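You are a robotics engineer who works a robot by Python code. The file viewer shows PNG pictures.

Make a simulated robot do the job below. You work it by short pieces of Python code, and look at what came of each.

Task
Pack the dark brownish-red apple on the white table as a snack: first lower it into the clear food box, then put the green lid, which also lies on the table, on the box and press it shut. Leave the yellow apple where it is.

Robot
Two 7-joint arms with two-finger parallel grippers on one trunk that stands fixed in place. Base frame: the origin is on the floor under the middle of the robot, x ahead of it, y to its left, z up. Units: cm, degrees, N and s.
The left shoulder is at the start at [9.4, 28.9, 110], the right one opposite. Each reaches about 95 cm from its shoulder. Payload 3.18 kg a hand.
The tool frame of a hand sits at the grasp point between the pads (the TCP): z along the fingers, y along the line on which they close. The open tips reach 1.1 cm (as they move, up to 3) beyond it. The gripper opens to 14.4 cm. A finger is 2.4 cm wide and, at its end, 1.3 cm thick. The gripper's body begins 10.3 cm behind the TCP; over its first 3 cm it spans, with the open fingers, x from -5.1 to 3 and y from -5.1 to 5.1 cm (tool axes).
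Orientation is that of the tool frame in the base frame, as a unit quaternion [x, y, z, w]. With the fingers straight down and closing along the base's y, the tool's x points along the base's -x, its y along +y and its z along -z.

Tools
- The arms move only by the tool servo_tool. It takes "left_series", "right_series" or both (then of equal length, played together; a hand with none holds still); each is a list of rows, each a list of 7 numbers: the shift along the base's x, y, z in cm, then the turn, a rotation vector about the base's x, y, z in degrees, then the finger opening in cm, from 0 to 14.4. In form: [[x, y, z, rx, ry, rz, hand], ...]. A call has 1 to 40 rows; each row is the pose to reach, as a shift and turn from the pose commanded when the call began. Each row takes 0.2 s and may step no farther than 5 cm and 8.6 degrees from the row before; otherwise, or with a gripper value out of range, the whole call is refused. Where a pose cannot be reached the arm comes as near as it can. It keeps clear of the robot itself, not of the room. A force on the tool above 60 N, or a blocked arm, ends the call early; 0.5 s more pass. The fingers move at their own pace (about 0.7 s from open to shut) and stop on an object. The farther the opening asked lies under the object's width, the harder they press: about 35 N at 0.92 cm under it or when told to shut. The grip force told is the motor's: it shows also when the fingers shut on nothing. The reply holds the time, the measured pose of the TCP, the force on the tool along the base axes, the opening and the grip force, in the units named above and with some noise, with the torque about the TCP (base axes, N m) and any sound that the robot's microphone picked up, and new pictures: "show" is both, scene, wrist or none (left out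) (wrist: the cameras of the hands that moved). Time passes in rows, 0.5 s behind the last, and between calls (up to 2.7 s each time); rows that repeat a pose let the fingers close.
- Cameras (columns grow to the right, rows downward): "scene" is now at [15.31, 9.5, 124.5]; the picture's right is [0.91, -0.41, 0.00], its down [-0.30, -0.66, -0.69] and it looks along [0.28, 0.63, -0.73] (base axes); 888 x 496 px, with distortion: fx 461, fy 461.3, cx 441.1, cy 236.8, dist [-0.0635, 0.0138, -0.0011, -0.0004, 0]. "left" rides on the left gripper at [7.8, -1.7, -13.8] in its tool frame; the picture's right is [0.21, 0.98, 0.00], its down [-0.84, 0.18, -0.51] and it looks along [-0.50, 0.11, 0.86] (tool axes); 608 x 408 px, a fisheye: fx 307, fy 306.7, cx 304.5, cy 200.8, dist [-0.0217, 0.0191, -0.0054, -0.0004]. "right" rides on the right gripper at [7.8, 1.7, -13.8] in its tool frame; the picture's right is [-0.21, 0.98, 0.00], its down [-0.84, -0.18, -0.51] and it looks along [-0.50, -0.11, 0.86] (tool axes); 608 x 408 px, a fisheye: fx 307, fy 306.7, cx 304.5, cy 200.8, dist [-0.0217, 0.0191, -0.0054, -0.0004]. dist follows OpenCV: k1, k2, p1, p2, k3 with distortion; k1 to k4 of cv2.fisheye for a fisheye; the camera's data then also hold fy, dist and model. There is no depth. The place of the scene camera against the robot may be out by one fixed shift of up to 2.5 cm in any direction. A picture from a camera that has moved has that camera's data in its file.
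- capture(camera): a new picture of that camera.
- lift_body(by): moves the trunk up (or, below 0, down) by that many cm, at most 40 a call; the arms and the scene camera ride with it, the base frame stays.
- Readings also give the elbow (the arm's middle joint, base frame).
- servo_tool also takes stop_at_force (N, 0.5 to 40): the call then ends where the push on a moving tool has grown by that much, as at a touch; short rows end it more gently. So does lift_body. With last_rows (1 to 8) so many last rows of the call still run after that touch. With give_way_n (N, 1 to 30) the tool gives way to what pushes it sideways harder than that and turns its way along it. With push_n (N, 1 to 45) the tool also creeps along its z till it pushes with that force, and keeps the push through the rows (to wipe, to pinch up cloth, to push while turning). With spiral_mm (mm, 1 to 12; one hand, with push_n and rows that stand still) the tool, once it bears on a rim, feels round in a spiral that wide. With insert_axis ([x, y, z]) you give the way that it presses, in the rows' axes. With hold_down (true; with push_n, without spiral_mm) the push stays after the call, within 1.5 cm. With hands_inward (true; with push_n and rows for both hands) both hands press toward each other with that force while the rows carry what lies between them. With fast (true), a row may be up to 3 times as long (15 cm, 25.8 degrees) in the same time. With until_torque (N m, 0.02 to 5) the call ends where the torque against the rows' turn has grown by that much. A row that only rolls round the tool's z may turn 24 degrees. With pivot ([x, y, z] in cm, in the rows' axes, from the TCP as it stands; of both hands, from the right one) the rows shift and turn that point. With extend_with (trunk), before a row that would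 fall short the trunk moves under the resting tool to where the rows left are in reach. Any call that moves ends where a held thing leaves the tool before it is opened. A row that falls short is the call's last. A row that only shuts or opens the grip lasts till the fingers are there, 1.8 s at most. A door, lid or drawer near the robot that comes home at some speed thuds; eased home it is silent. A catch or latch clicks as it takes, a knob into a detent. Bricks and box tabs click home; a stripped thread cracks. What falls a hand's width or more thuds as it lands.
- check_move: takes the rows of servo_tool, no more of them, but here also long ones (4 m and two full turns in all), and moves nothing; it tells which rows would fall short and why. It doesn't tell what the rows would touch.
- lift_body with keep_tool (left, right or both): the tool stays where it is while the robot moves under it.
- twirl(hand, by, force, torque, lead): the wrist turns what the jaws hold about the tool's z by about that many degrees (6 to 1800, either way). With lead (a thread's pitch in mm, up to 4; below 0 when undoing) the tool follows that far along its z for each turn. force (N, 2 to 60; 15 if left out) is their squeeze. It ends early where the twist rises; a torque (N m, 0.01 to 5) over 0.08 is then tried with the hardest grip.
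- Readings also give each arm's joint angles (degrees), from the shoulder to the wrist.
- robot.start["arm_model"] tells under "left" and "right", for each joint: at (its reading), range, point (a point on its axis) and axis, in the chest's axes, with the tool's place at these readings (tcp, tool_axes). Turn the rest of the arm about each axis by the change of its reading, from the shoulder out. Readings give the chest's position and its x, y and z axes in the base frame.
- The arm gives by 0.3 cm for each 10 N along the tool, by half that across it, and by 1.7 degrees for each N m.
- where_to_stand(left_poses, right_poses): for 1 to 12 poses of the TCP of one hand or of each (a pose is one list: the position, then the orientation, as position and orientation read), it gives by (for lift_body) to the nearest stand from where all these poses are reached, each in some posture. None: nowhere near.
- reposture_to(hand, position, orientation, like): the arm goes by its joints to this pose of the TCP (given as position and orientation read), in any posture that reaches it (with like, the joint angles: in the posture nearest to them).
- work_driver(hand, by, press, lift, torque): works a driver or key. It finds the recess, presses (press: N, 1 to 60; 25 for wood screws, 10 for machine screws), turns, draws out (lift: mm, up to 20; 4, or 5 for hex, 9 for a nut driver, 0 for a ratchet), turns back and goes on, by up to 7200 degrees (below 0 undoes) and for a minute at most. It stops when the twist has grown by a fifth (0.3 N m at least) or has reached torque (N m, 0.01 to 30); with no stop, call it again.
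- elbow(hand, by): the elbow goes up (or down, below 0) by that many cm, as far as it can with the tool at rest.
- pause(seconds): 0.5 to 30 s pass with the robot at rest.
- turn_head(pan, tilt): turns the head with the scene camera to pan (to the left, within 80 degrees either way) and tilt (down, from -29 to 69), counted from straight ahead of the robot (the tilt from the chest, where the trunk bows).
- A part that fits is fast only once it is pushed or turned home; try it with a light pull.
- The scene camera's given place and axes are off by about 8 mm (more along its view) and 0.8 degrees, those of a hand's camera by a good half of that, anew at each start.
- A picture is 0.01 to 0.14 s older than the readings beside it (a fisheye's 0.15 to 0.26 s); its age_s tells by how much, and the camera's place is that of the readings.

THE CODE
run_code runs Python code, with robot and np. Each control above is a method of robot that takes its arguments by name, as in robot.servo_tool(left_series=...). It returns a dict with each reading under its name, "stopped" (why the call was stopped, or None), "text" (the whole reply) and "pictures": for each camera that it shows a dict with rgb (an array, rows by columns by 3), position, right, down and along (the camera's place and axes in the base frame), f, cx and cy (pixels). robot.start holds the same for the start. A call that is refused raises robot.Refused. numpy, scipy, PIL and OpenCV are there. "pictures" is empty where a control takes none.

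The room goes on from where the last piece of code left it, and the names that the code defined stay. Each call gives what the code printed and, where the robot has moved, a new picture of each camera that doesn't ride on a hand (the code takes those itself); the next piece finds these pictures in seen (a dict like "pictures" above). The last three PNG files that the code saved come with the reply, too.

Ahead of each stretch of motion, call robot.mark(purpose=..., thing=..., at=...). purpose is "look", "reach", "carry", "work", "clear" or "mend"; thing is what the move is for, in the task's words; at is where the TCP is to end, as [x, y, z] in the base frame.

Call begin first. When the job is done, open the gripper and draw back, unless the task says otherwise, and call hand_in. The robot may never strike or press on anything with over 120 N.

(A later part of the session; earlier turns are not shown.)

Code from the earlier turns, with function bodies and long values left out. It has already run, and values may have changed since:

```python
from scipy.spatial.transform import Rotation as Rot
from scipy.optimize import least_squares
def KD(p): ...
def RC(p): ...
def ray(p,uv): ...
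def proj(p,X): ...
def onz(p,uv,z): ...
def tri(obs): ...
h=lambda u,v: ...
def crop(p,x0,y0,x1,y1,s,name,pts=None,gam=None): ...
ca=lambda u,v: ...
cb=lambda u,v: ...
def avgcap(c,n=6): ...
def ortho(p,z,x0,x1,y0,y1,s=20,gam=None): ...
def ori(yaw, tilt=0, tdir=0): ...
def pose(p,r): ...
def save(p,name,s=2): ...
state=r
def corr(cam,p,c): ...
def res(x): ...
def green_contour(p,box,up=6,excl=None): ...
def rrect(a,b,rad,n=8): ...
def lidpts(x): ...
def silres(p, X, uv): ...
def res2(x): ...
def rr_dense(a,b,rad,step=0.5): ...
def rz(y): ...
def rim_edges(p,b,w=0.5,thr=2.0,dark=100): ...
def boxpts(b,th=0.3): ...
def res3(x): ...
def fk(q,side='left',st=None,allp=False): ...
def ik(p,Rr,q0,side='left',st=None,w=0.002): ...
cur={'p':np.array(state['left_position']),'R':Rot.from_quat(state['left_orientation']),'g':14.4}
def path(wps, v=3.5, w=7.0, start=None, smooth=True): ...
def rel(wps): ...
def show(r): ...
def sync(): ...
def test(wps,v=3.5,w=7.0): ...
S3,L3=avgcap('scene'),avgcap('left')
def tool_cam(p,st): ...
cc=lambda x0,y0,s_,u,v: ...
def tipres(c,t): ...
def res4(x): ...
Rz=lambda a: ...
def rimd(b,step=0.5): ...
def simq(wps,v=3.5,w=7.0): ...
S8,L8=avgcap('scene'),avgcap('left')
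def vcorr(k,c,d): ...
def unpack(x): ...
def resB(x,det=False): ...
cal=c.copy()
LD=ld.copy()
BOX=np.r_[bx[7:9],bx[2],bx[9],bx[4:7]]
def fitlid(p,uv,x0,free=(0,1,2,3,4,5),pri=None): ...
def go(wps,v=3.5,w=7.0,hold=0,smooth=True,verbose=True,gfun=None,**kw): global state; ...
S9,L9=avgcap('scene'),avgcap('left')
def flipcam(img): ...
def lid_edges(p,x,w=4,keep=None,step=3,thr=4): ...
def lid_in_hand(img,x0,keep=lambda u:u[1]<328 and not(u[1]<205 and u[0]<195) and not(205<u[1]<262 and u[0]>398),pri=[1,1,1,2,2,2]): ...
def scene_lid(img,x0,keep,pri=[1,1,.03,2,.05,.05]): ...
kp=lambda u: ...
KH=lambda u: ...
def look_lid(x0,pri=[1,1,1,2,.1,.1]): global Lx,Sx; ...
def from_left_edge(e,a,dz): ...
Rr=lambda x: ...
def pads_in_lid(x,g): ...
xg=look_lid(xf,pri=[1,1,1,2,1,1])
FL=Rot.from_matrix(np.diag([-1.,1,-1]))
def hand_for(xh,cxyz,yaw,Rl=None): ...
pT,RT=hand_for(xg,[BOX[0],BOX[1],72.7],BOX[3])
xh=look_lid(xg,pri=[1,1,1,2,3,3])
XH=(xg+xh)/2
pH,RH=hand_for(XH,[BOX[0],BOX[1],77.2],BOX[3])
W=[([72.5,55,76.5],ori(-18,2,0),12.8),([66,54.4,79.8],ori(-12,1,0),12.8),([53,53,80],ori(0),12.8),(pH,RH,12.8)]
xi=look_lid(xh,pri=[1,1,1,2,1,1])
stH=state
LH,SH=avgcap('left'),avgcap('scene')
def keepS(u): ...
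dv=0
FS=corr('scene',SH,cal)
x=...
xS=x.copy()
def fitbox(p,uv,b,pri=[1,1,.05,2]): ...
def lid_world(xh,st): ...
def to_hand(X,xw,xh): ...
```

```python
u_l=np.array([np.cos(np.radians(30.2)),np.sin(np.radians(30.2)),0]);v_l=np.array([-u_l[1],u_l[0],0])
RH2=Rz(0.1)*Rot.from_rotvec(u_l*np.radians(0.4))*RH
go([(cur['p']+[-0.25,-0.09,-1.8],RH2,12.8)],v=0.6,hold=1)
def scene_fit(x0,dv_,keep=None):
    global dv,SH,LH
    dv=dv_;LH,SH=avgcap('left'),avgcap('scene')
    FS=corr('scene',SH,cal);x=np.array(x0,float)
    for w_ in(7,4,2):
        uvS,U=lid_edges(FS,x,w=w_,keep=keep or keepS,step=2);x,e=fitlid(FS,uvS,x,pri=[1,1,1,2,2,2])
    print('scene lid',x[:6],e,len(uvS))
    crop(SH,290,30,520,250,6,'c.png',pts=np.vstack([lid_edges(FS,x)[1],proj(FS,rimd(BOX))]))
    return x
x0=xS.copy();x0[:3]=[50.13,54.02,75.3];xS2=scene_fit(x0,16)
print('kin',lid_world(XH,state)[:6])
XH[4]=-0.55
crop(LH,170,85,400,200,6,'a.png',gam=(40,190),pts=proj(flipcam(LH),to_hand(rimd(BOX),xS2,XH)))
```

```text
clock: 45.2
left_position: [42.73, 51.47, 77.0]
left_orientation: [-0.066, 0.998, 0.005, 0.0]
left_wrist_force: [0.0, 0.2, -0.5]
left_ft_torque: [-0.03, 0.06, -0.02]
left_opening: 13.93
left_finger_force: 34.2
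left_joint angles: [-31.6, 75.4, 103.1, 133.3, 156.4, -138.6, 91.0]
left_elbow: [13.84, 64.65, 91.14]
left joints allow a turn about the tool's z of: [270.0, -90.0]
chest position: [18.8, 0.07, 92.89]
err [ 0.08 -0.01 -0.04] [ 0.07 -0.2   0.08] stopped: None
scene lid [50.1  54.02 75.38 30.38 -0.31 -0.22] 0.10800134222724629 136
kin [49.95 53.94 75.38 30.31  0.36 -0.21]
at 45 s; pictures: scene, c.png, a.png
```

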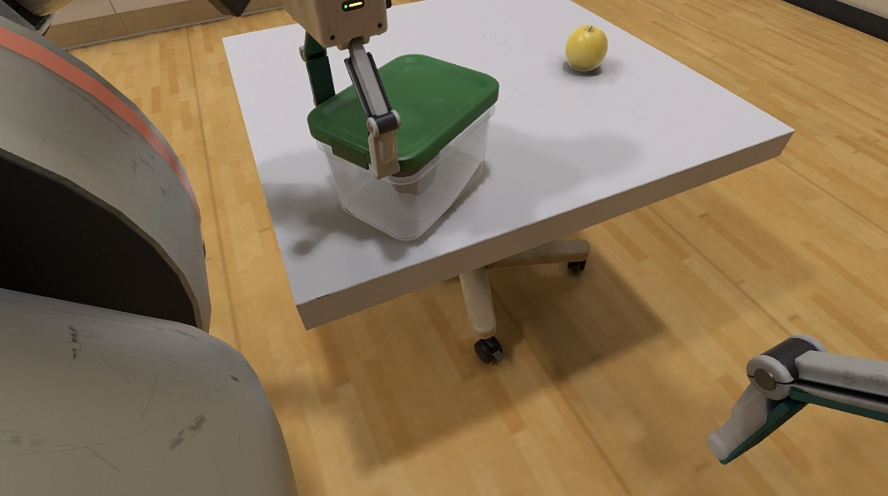

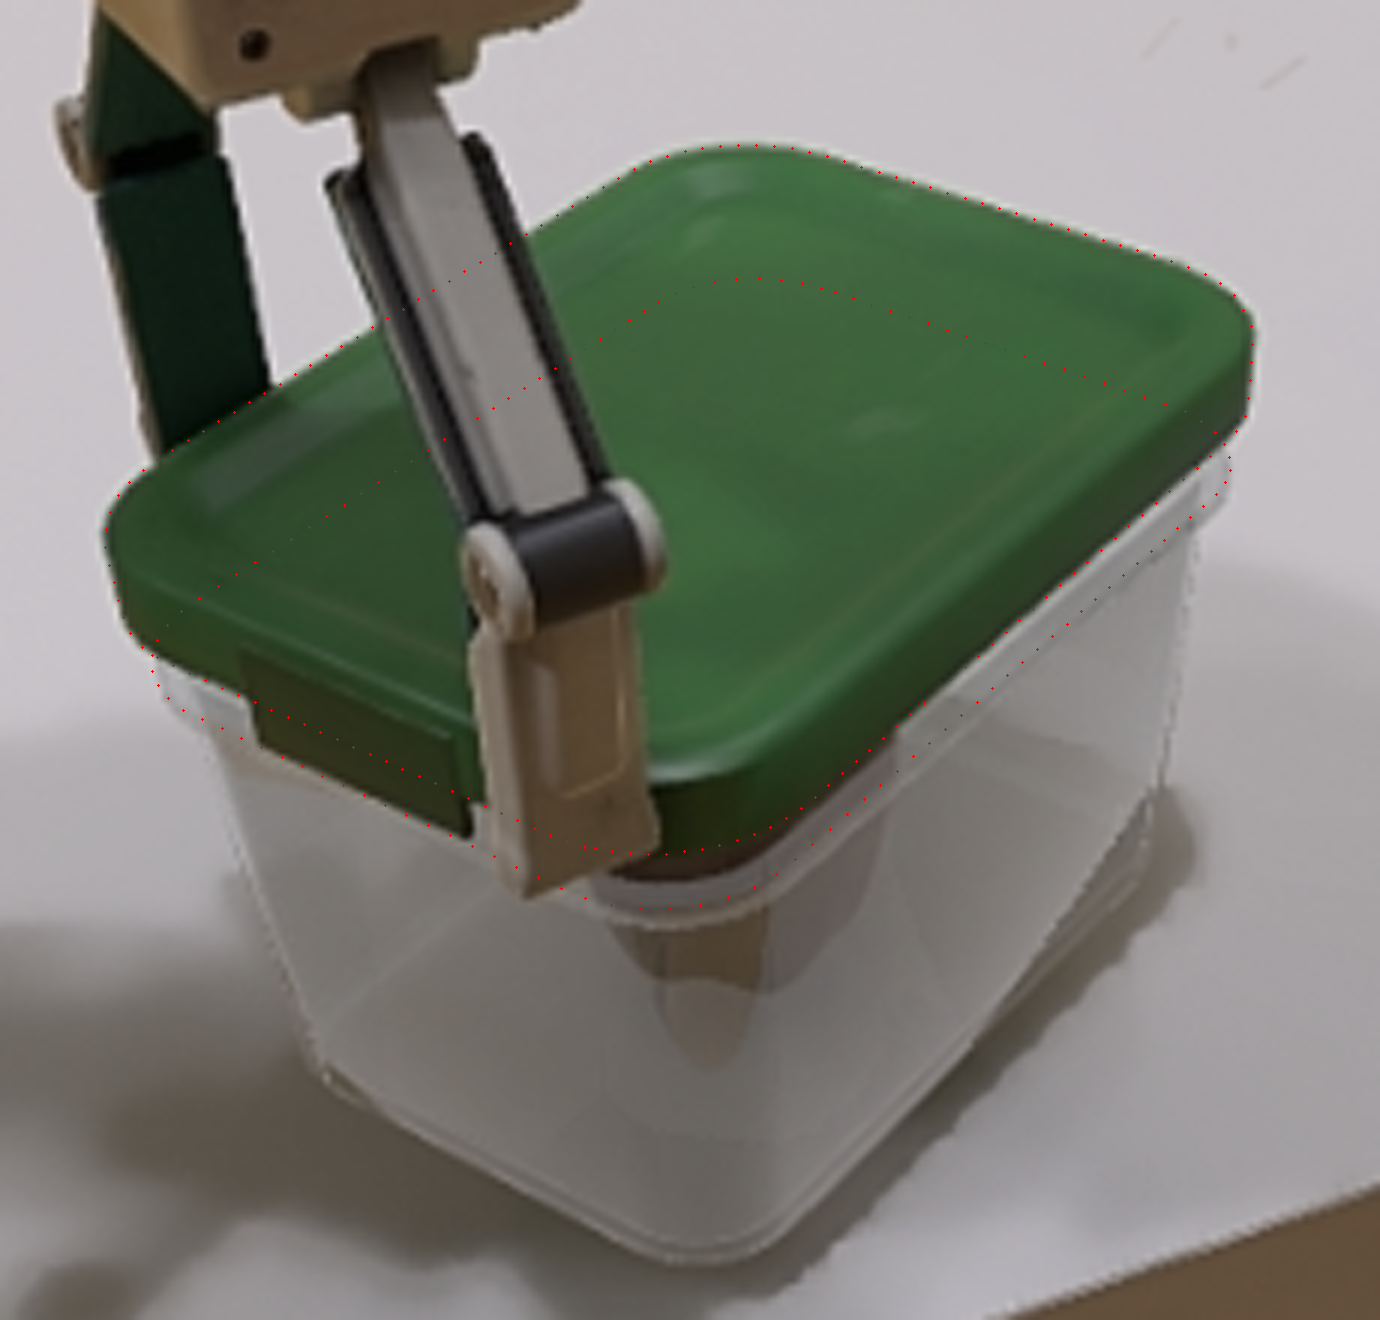

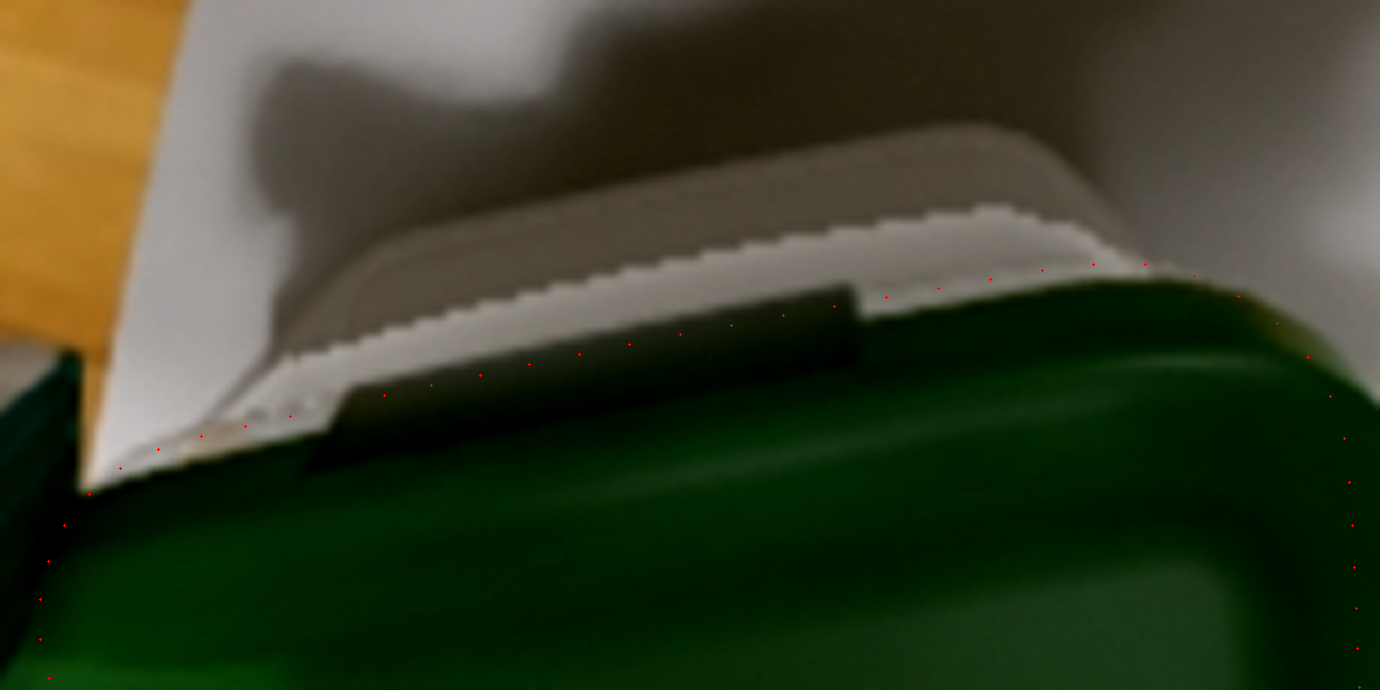

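```python
pC=cur['p'].copy()
go([(pC+[0,0,-3.2],RH2,12.8)],v=0.2,smooth=False,stop_at_force=3)
dz=cur['p'][2]-77.0;x0=xS2.copy();x0[2]+=dz;xS3=scene_fit(x0,16-dz*8.5)
xj=lid_in_hand(LH,xi,keep=KH,pri=[1,1,1,2,2,2]);print(xj)
crop(LH,100,20,480,345,4,'a.png',gam=(0,180))
```

```text
clock: 48.4
left_position: [42.62, 51.64, 74.92]
left_orientation: [-0.065, 0.998, 0.004, 0.0]
left_wrist_force: [0.9, -0.8, 1.3]
left_ft_torque: [-0.04, 0.03, -0.06]
left_opening: 13.93
left_finger_force: 33.9
left_joint angles: [-30.1, 74.2, 97.9, 134.4, 150.2, -133.9, 86.9]
left_elbow: [13.17, 64.67, 90.55]
left joints allow a turn about the tool's z of: [270.0, -100.0]
chest position: [18.8, 0.06, 92.89]
stopped in row 14 (left hand): the force on the tool changed by as much as was asked; the commanded pose now lies on the row's line, as far along as the tool got
err [0. 0. 0.] [0. 0. 0.] stopped: stopped in row 14 (left hand): the force on the tool changed by as much as was asked; the commanded pose now lies on the row's line, as far along as the tool got
scene lid [50.1  53.97 73.3  30.23 -0.42 -0.33] 0.11152249157816098 131
(array([ 7.49,  1.5 , -1.65, 22.76, -0.72,  0.03, 19.8 , 14.87,  3.02,
        1.78]), np.float64(0.0950459575493018), 107)
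at 48 s; pictures: scene, c.png, a.png
```

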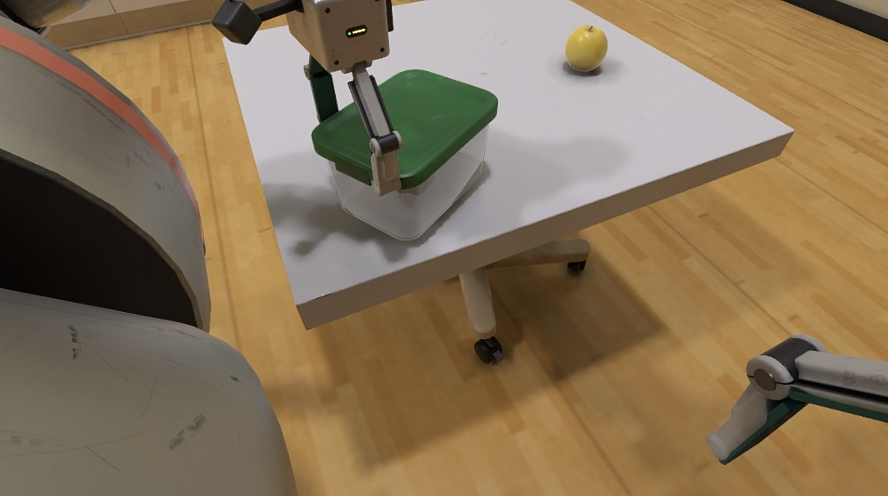

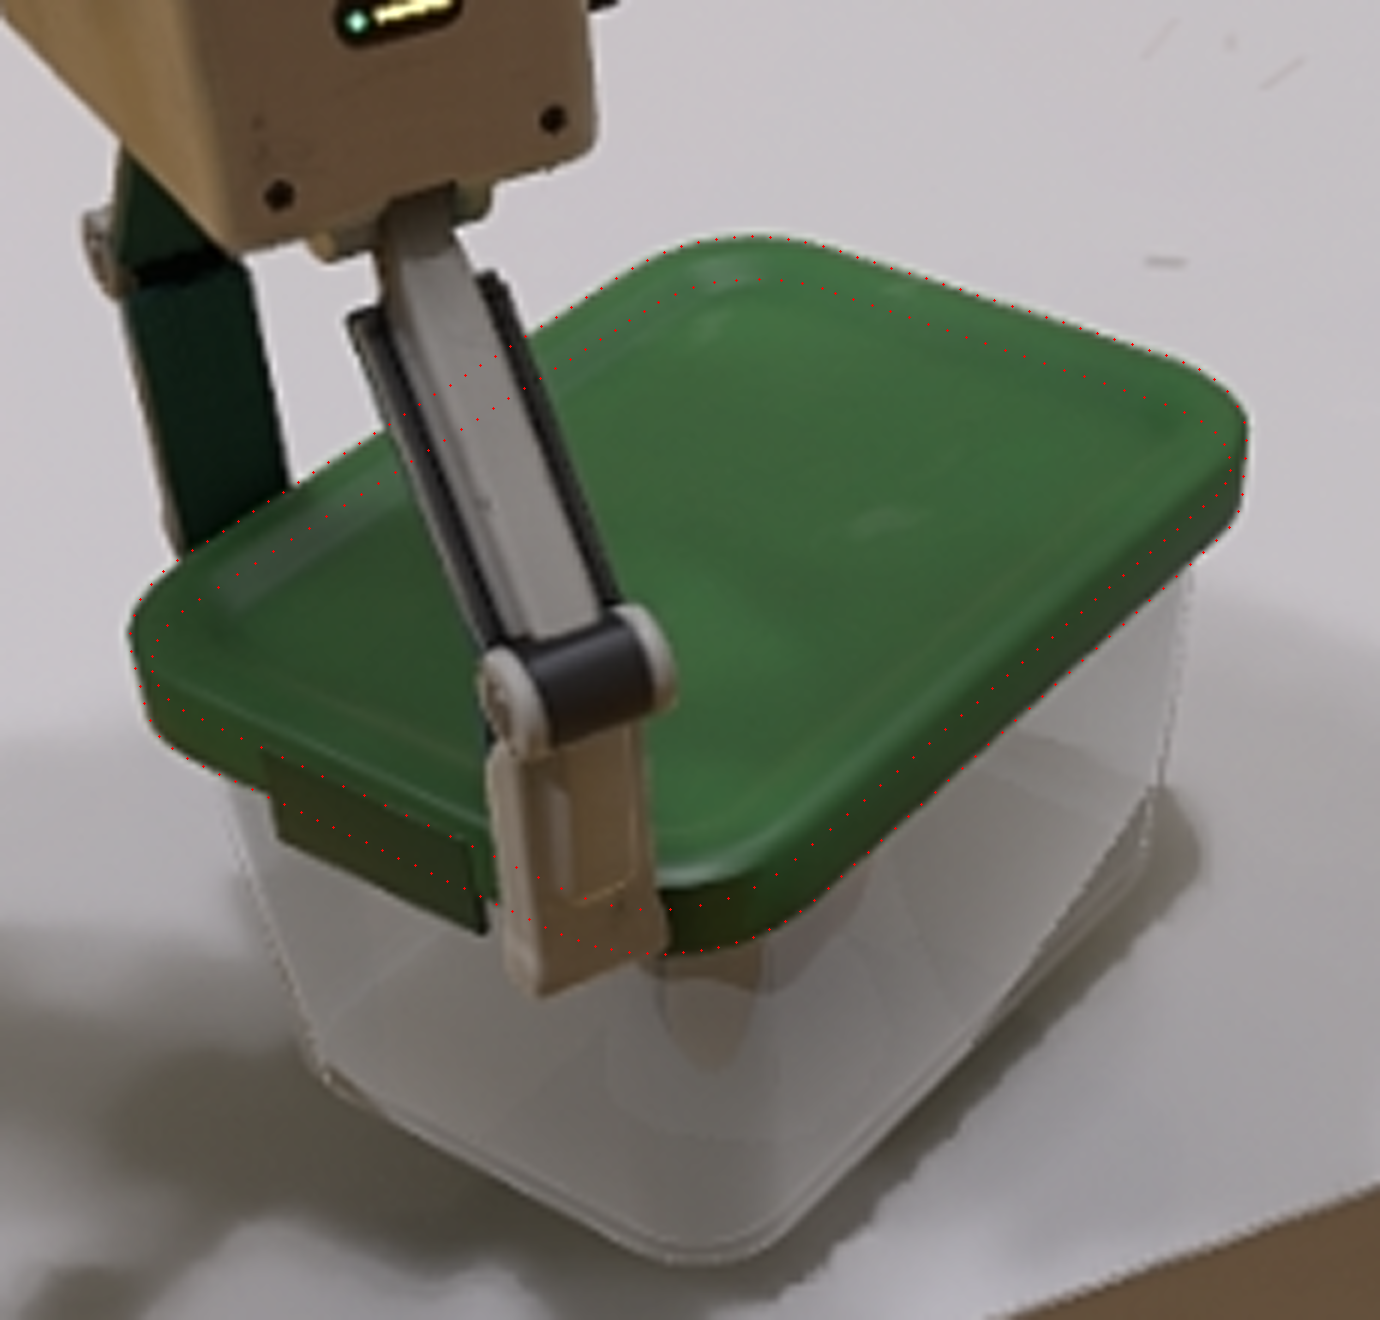

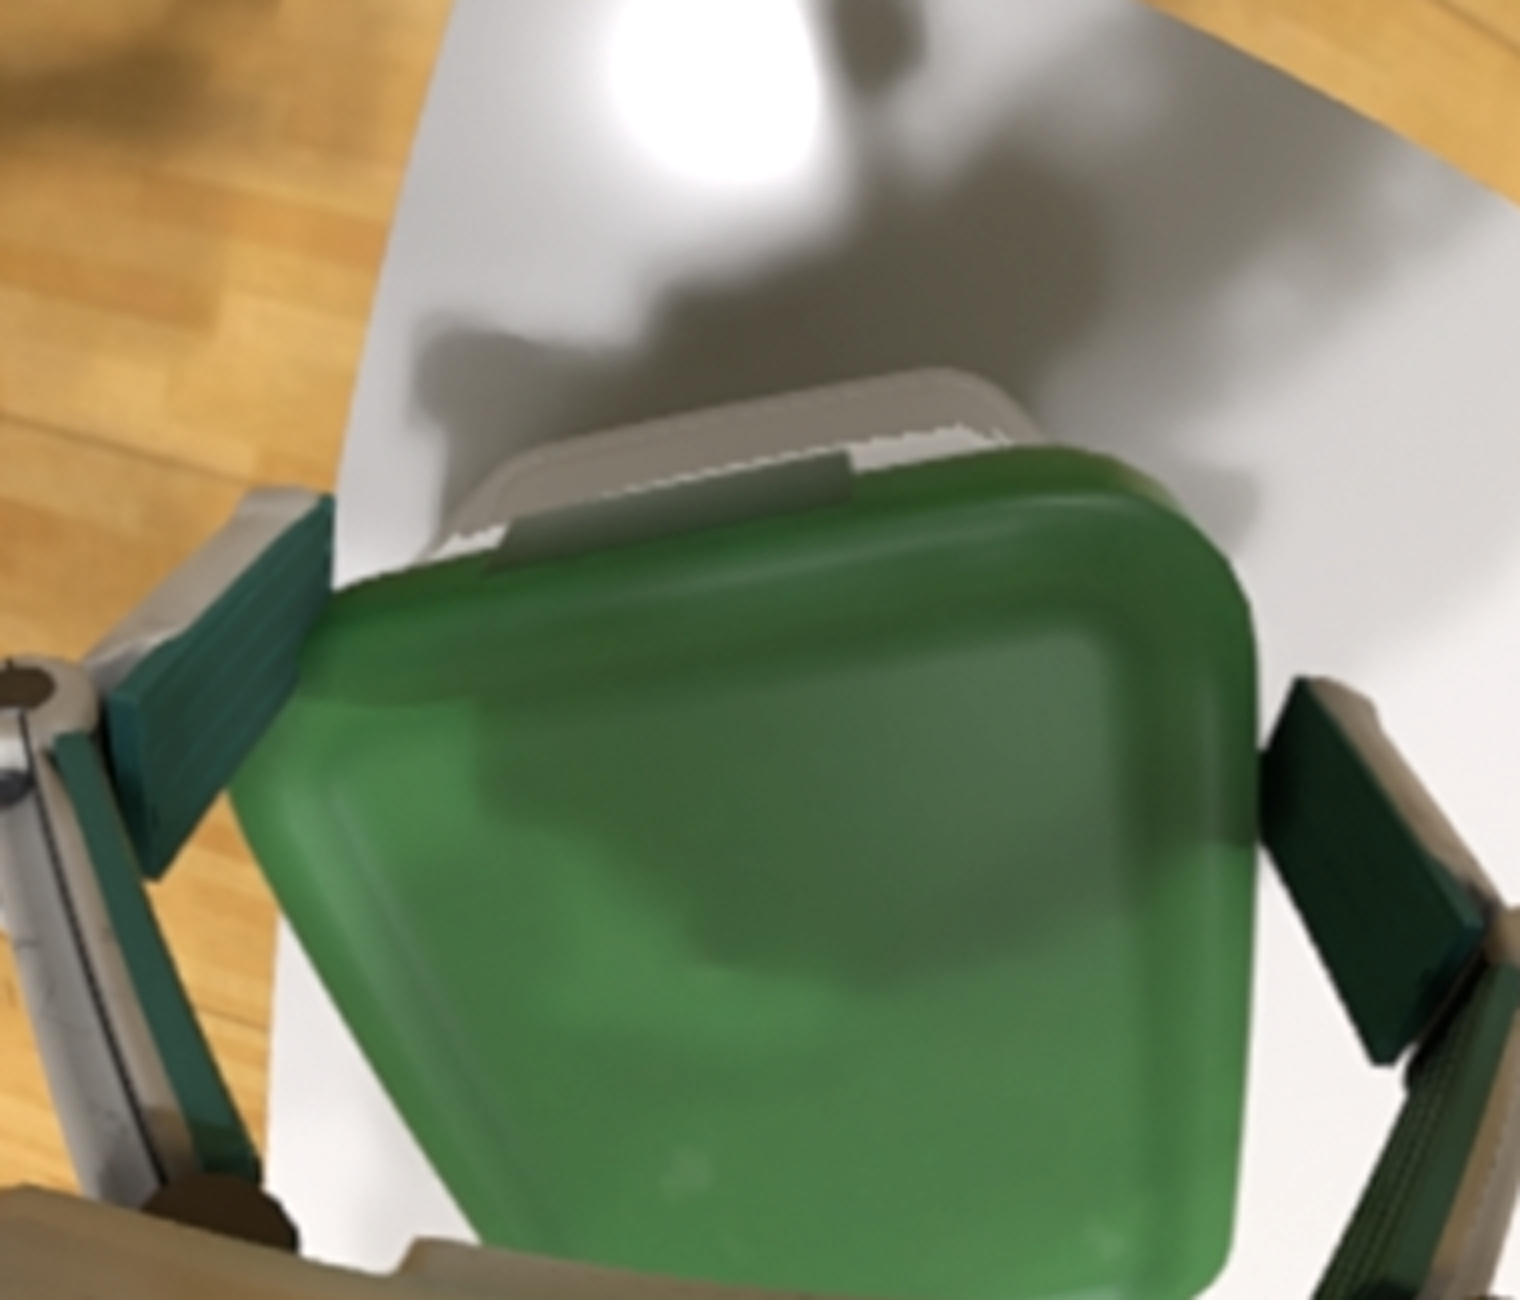

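```python
fw=np.array([np.cos(np.radians(7.5)),np.sin(np.radians(7.5)),0]);p0=cur['p'].copy();Rp=ori(7.5)
robot.mark(purpose="clear",thing="green lid",at=(p0-1.3*fw+[0,0,2.6]).tolist())
W=[(p0-1.3*fw+[0,0,0.3],Rp,14.4),(p0-1.3*fw+[0,0,2.4],Rp,14.4),([44.5,52.3,79.0],Rp,12.5),([50.05,54.0,79.2],Rp,0)]
test(W,v=1.3)
go([(p0,cur['R'],14.4)],verbose=True)
robot.mark(purpose="reach",thing="green lid",at=[50.05,54.0,77.6])
go(W,v=1.3,hold=1)
kS=lambda u:not(365<u[0]<445 and u[1]<110) and not(330<u[0]<376 and u[1]>150) and not(395<u[0]<440 and u[1]>150)
xS4=scene_fit(xS3,0,kS);save(LH,'a.png')
```

```text
12 every row is in reach
    [ -30.   72.   99.  136.  153. -135.   87.] 0.0
    [ -32.   73.  105.  135.  159. -139.   91.] 0.0
    [ -34.   79.  107.  129.  161. -142.   93.] 0.0
    [ -35.   86.  106.  119.  156. -142.   90.] 0.0
clock: 49.0
left_position: [42.6, 51.57, 74.8]
left_orientation: [-0.065, 0.998, 0.004, 0.0]
left_wrist_force: [0.2, -0.7, -0.1]
left_mean force: [0.23, 0.02, 0.71]
left_ft_torque: [0.0, 0.02, 0.0]
left_opening: 14.39
left_finger_force: 0.1
left_joint angles: [-30.1, 74.0, 98.0, 134.5, 150.3, -134.0, 86.8]
left_elbow: [12.94, 64.72, 90.53]
left joints allow a turn about the tool's z of: [270.0, -100.0]
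chest position: [18.8, 0.07, 92.89]
err [-0.02 -0.07 -0.12] [0. 0. 0.] stopped: None
clock: 51.9
left_position: [50.05, 54.0, 79.34]
left_orientation: [-0.067, 0.998, 0.002, -0.001]
left_wrist_force: [0.5, -0.1, 0.2]
left_ft_torque: [0.02, 0.01, 0.04]
left_opening: 0.02
left_finger_force: 27.9
left_joint angles: [-34.1, 86.6, 105.4, 118.6, 156.7, -142.6, 90.5]
left_elbow: [20.95, 65.51, 92.51]
left joints allow a turn about the tool's z of: [260.0, -80.0]
chest position: [18.8, 0.07, 92.9]
err [0.   0.   0.14] [0.22 0.13 0.18] stopped: None
scene lid [50.1  53.96 73.26 30.2  -0.39  0.  ] 0.11352059393223225 137
at 52 s; pictures: scene, c.png, a.png
```

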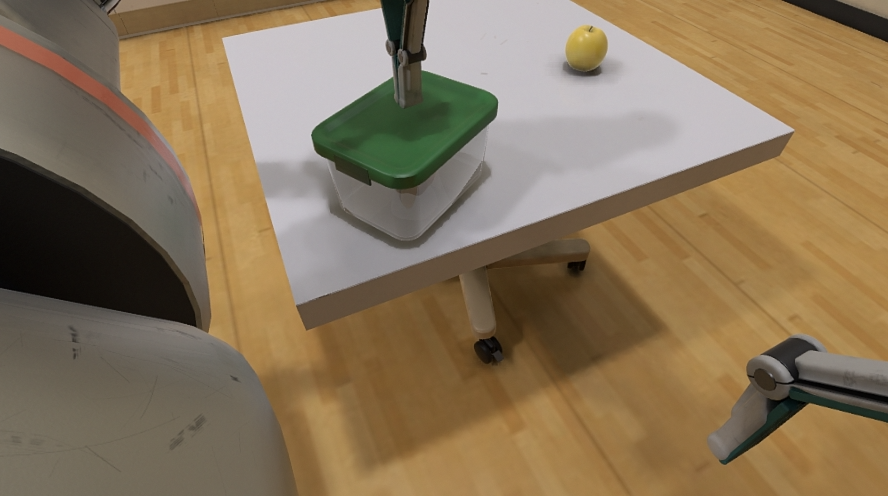

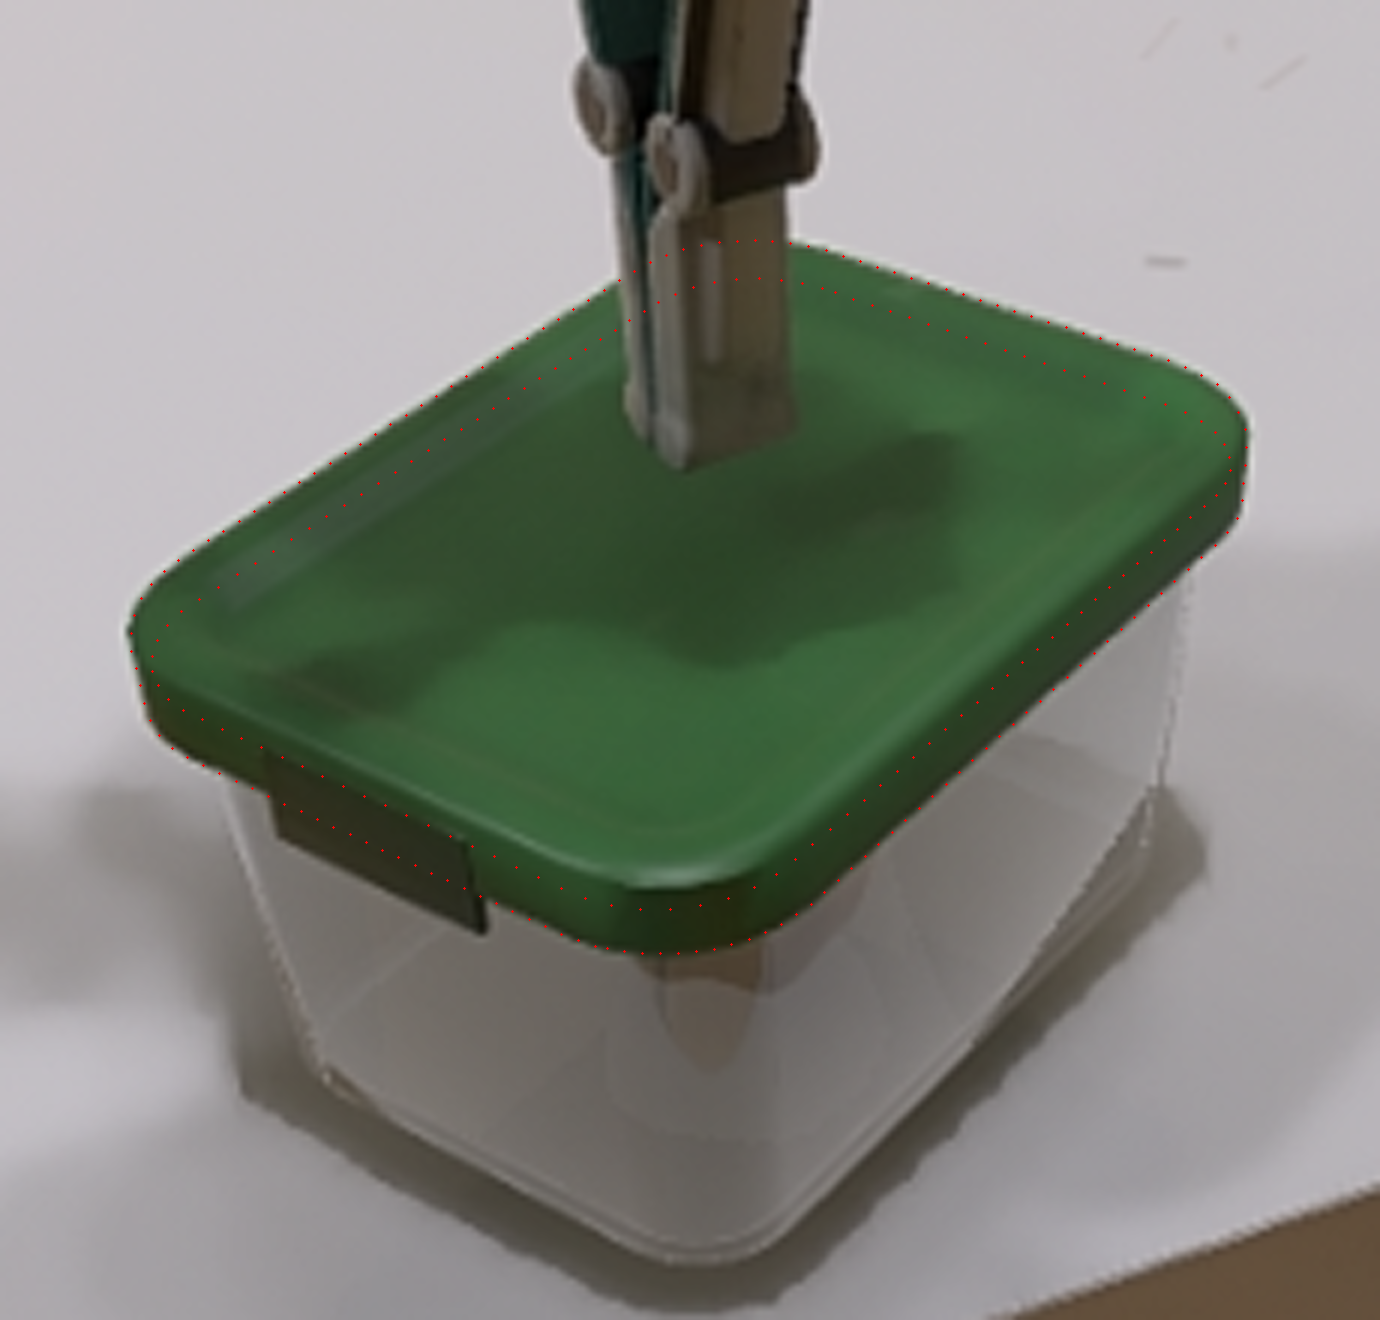

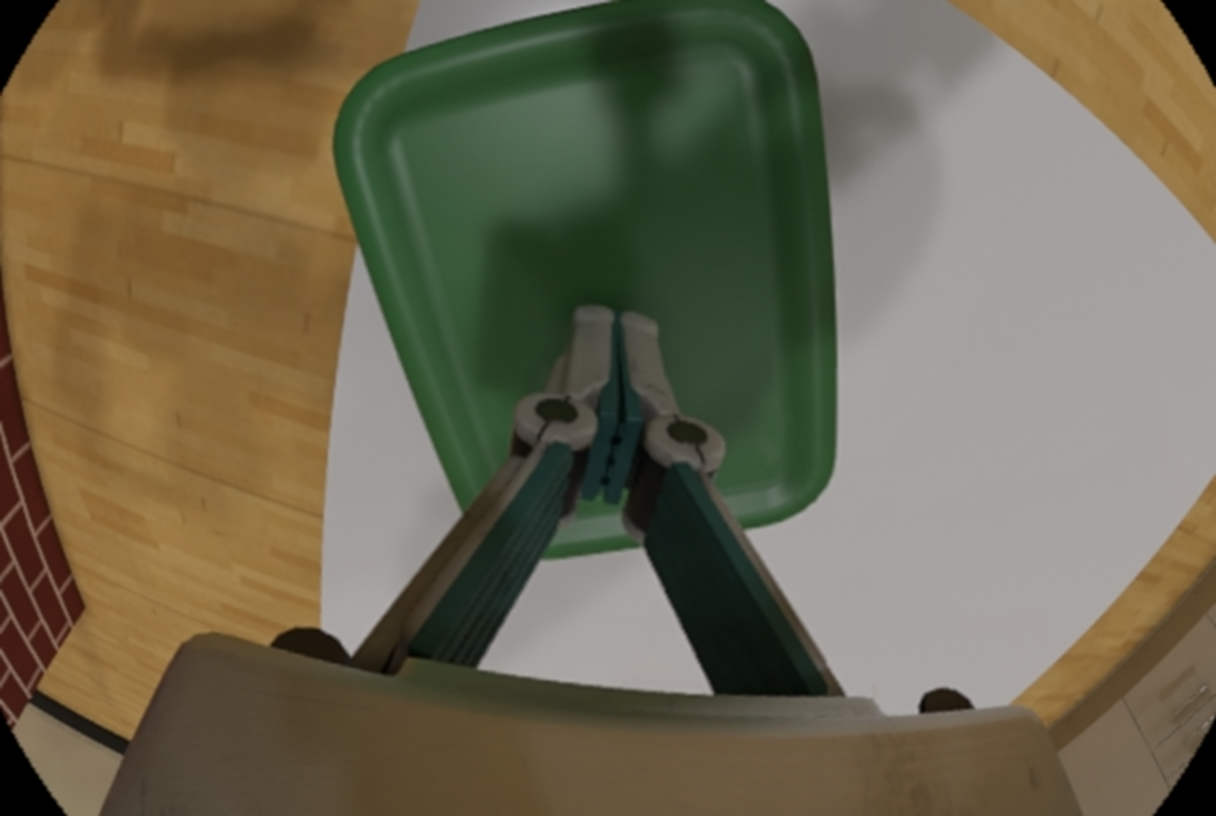

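```python
S_before=SH
robot.mark(purpose="work",thing="green lid",at=[50.05,54.0,76.8])
go([(cur['p']+[0,0,-4.2],Rp,0)],v=0.25,smooth=False,stop_at_force=30)
xS5=scene_fit(xS4,0,kS)
```

```text
clock: 55.4
left_position: [50.1, 53.98, 77.25]
left_orientation: [-0.065, 0.998, 0.002, 0.003]
left_wrist_force: [0.1, 0.1, 7.2]
left_ft_torque: [-0.04, 0.06, 0.03]
left_opening: 0.02
left_finger_force: 28.1
left_joint angles: [-33.8, 85.2, 101.8, 120.1, 150.0, -136.0, 85.2]
left_elbow: [20.15, 65.35, 92.1]
left joints allow a turn about the tool's z of: [260.0, -90.0]
chest position: [18.78, 0.04, 92.87]
heard: snap
stopped in row 15 (left hand): the force on the tool changed by as much as was asked; the commanded pose now lies on the row's line, as far along as the tool got
err [0. 0. 0.] [0. 0. 0.] stopped: stopped in row 15 (left hand): the force on the tool changed by as much as was asked; the commanded pose now lies on the row's line, as far along as the tool got
scene lid [50.14 53.96 73.13 30.18 -0.37 -0.04] 0.11202392162721023 137
at 55 s; pictures: scene, c.png
```

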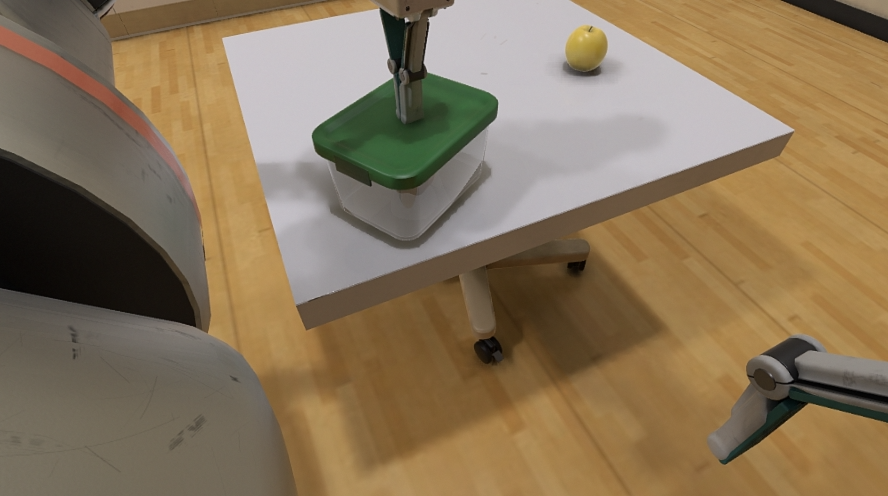

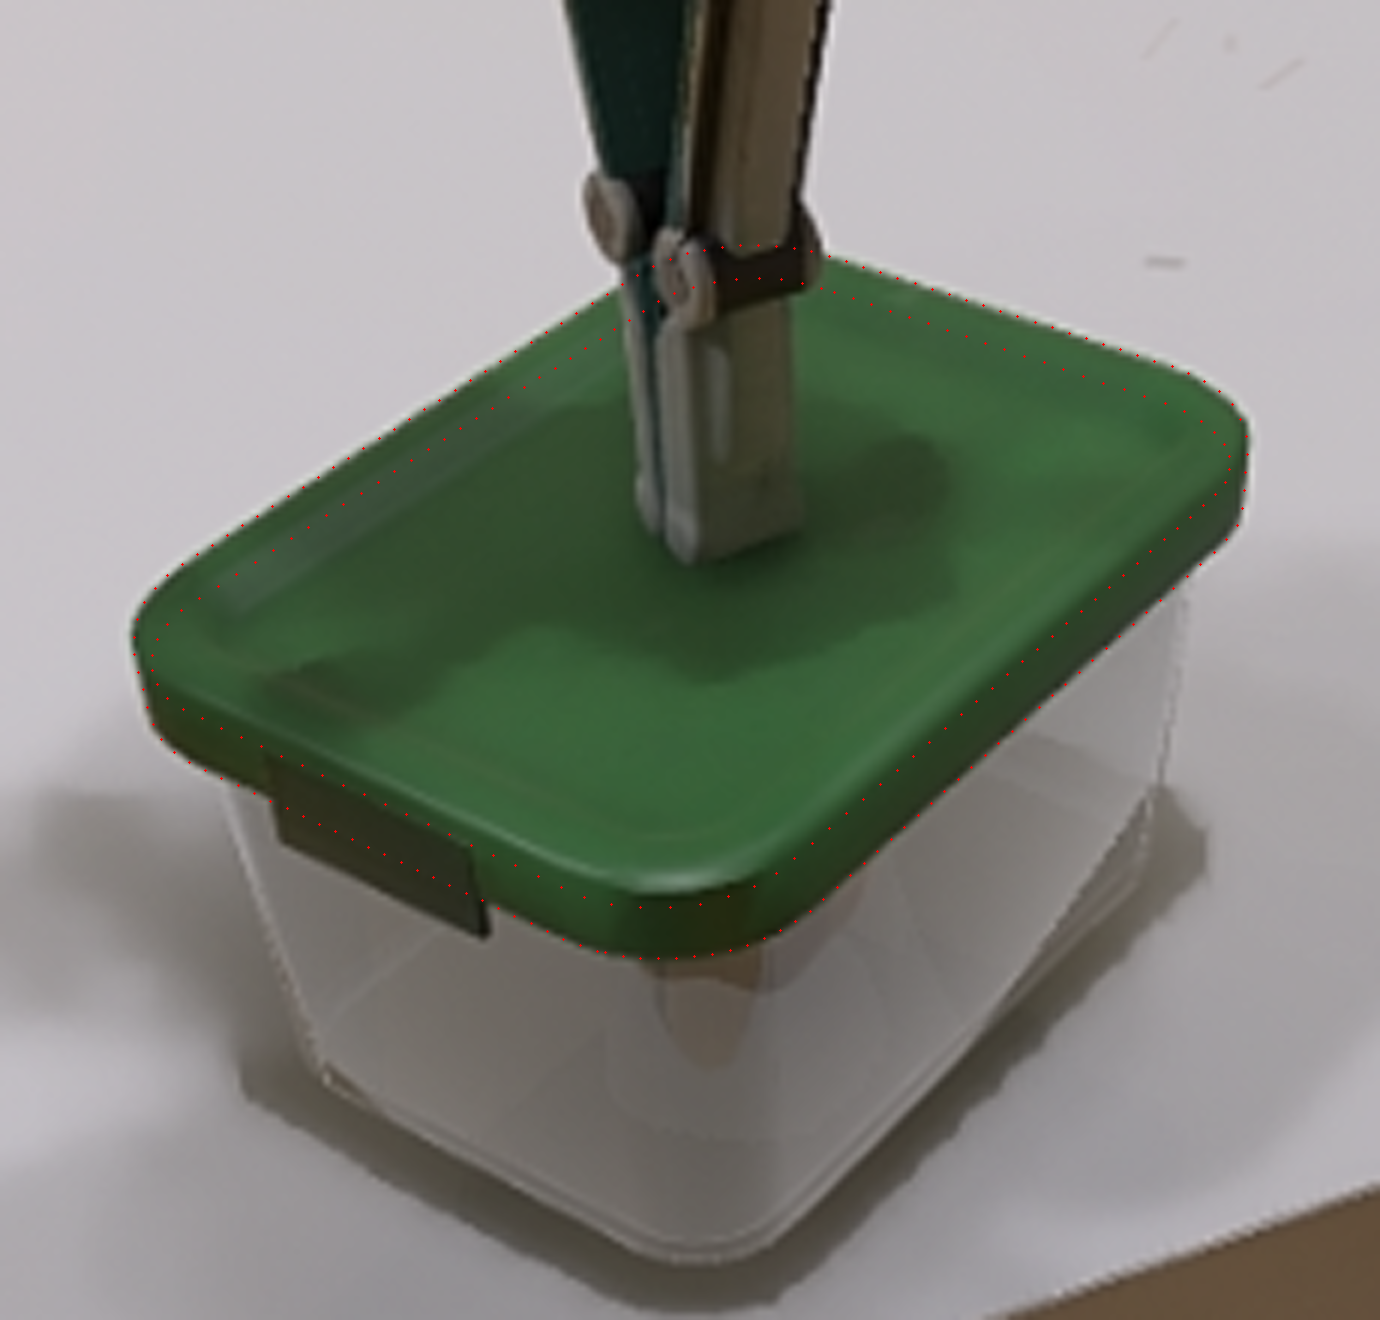

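```python
pG=np.array([42.64,51.57,74.72])
robot.mark(purpose="reach",thing="green lid",at=pG.tolist())
W=[([49.6,53.85,78.9],Rp,0.0),([43.5,51.9,78.6],RH2,14.4),(pG-1.2*fw+[0,0,2.4],RH2,14.4),(pG-1.1*fw+[0,0,0.2],RH2,14.4)]
go(W,v=1.3,gfun=lambda i:[0,0,4,9][i] if i<4 else 14.4)
xS6=scene_fit(xS5,35);S_pre=SH
x0=xj[0].copy();x0[0]+=1.1;x0[2]-=0.2
xk=lid_in_hand(LH,x0,keep=KH,pri=[1,1,1,2,.5,.5]);print(xk);crop(LH,100,20,480,345,4,'a.png',gam=(0,180))
```

```text
clock: 58.3
left_position: [41.6, 51.42, 74.74]
left_orientation: [-0.066, 0.998, 0.003, -0.005]
left_wrist_force: [-0.1, 0.4, 0.7]
left_ft_torque: [-0.01, 0.03, -0.03]
left_opening: 14.4
left_finger_force: 0.0
left_joint angles: [-33.8, 72.7, 100.2, 135.7, 149.8, -132.3, 85.7]
left_elbow: [12.18, 64.5, 90.93]
left joints allow a turn about the tool's z of: [270.0, -100.0]
chest position: [18.81, 0.03, 93.19]
err [ 0.05 -0.01 -0.18] [-0.19  0.36  0.08] stopped: None
scene lid [50.11 53.9  73.18 30.25 -0.36  0.12] 0.1129322733092345 128
(array([ 8.68,  1.53, -1.61, 22.61, -0.77, -0.41, 19.8 , 14.87,  3.02,
        1.78]), np.float64(0.1110096330260536), 96)
at 58 s; pictures: scene, c.png, a.png
```

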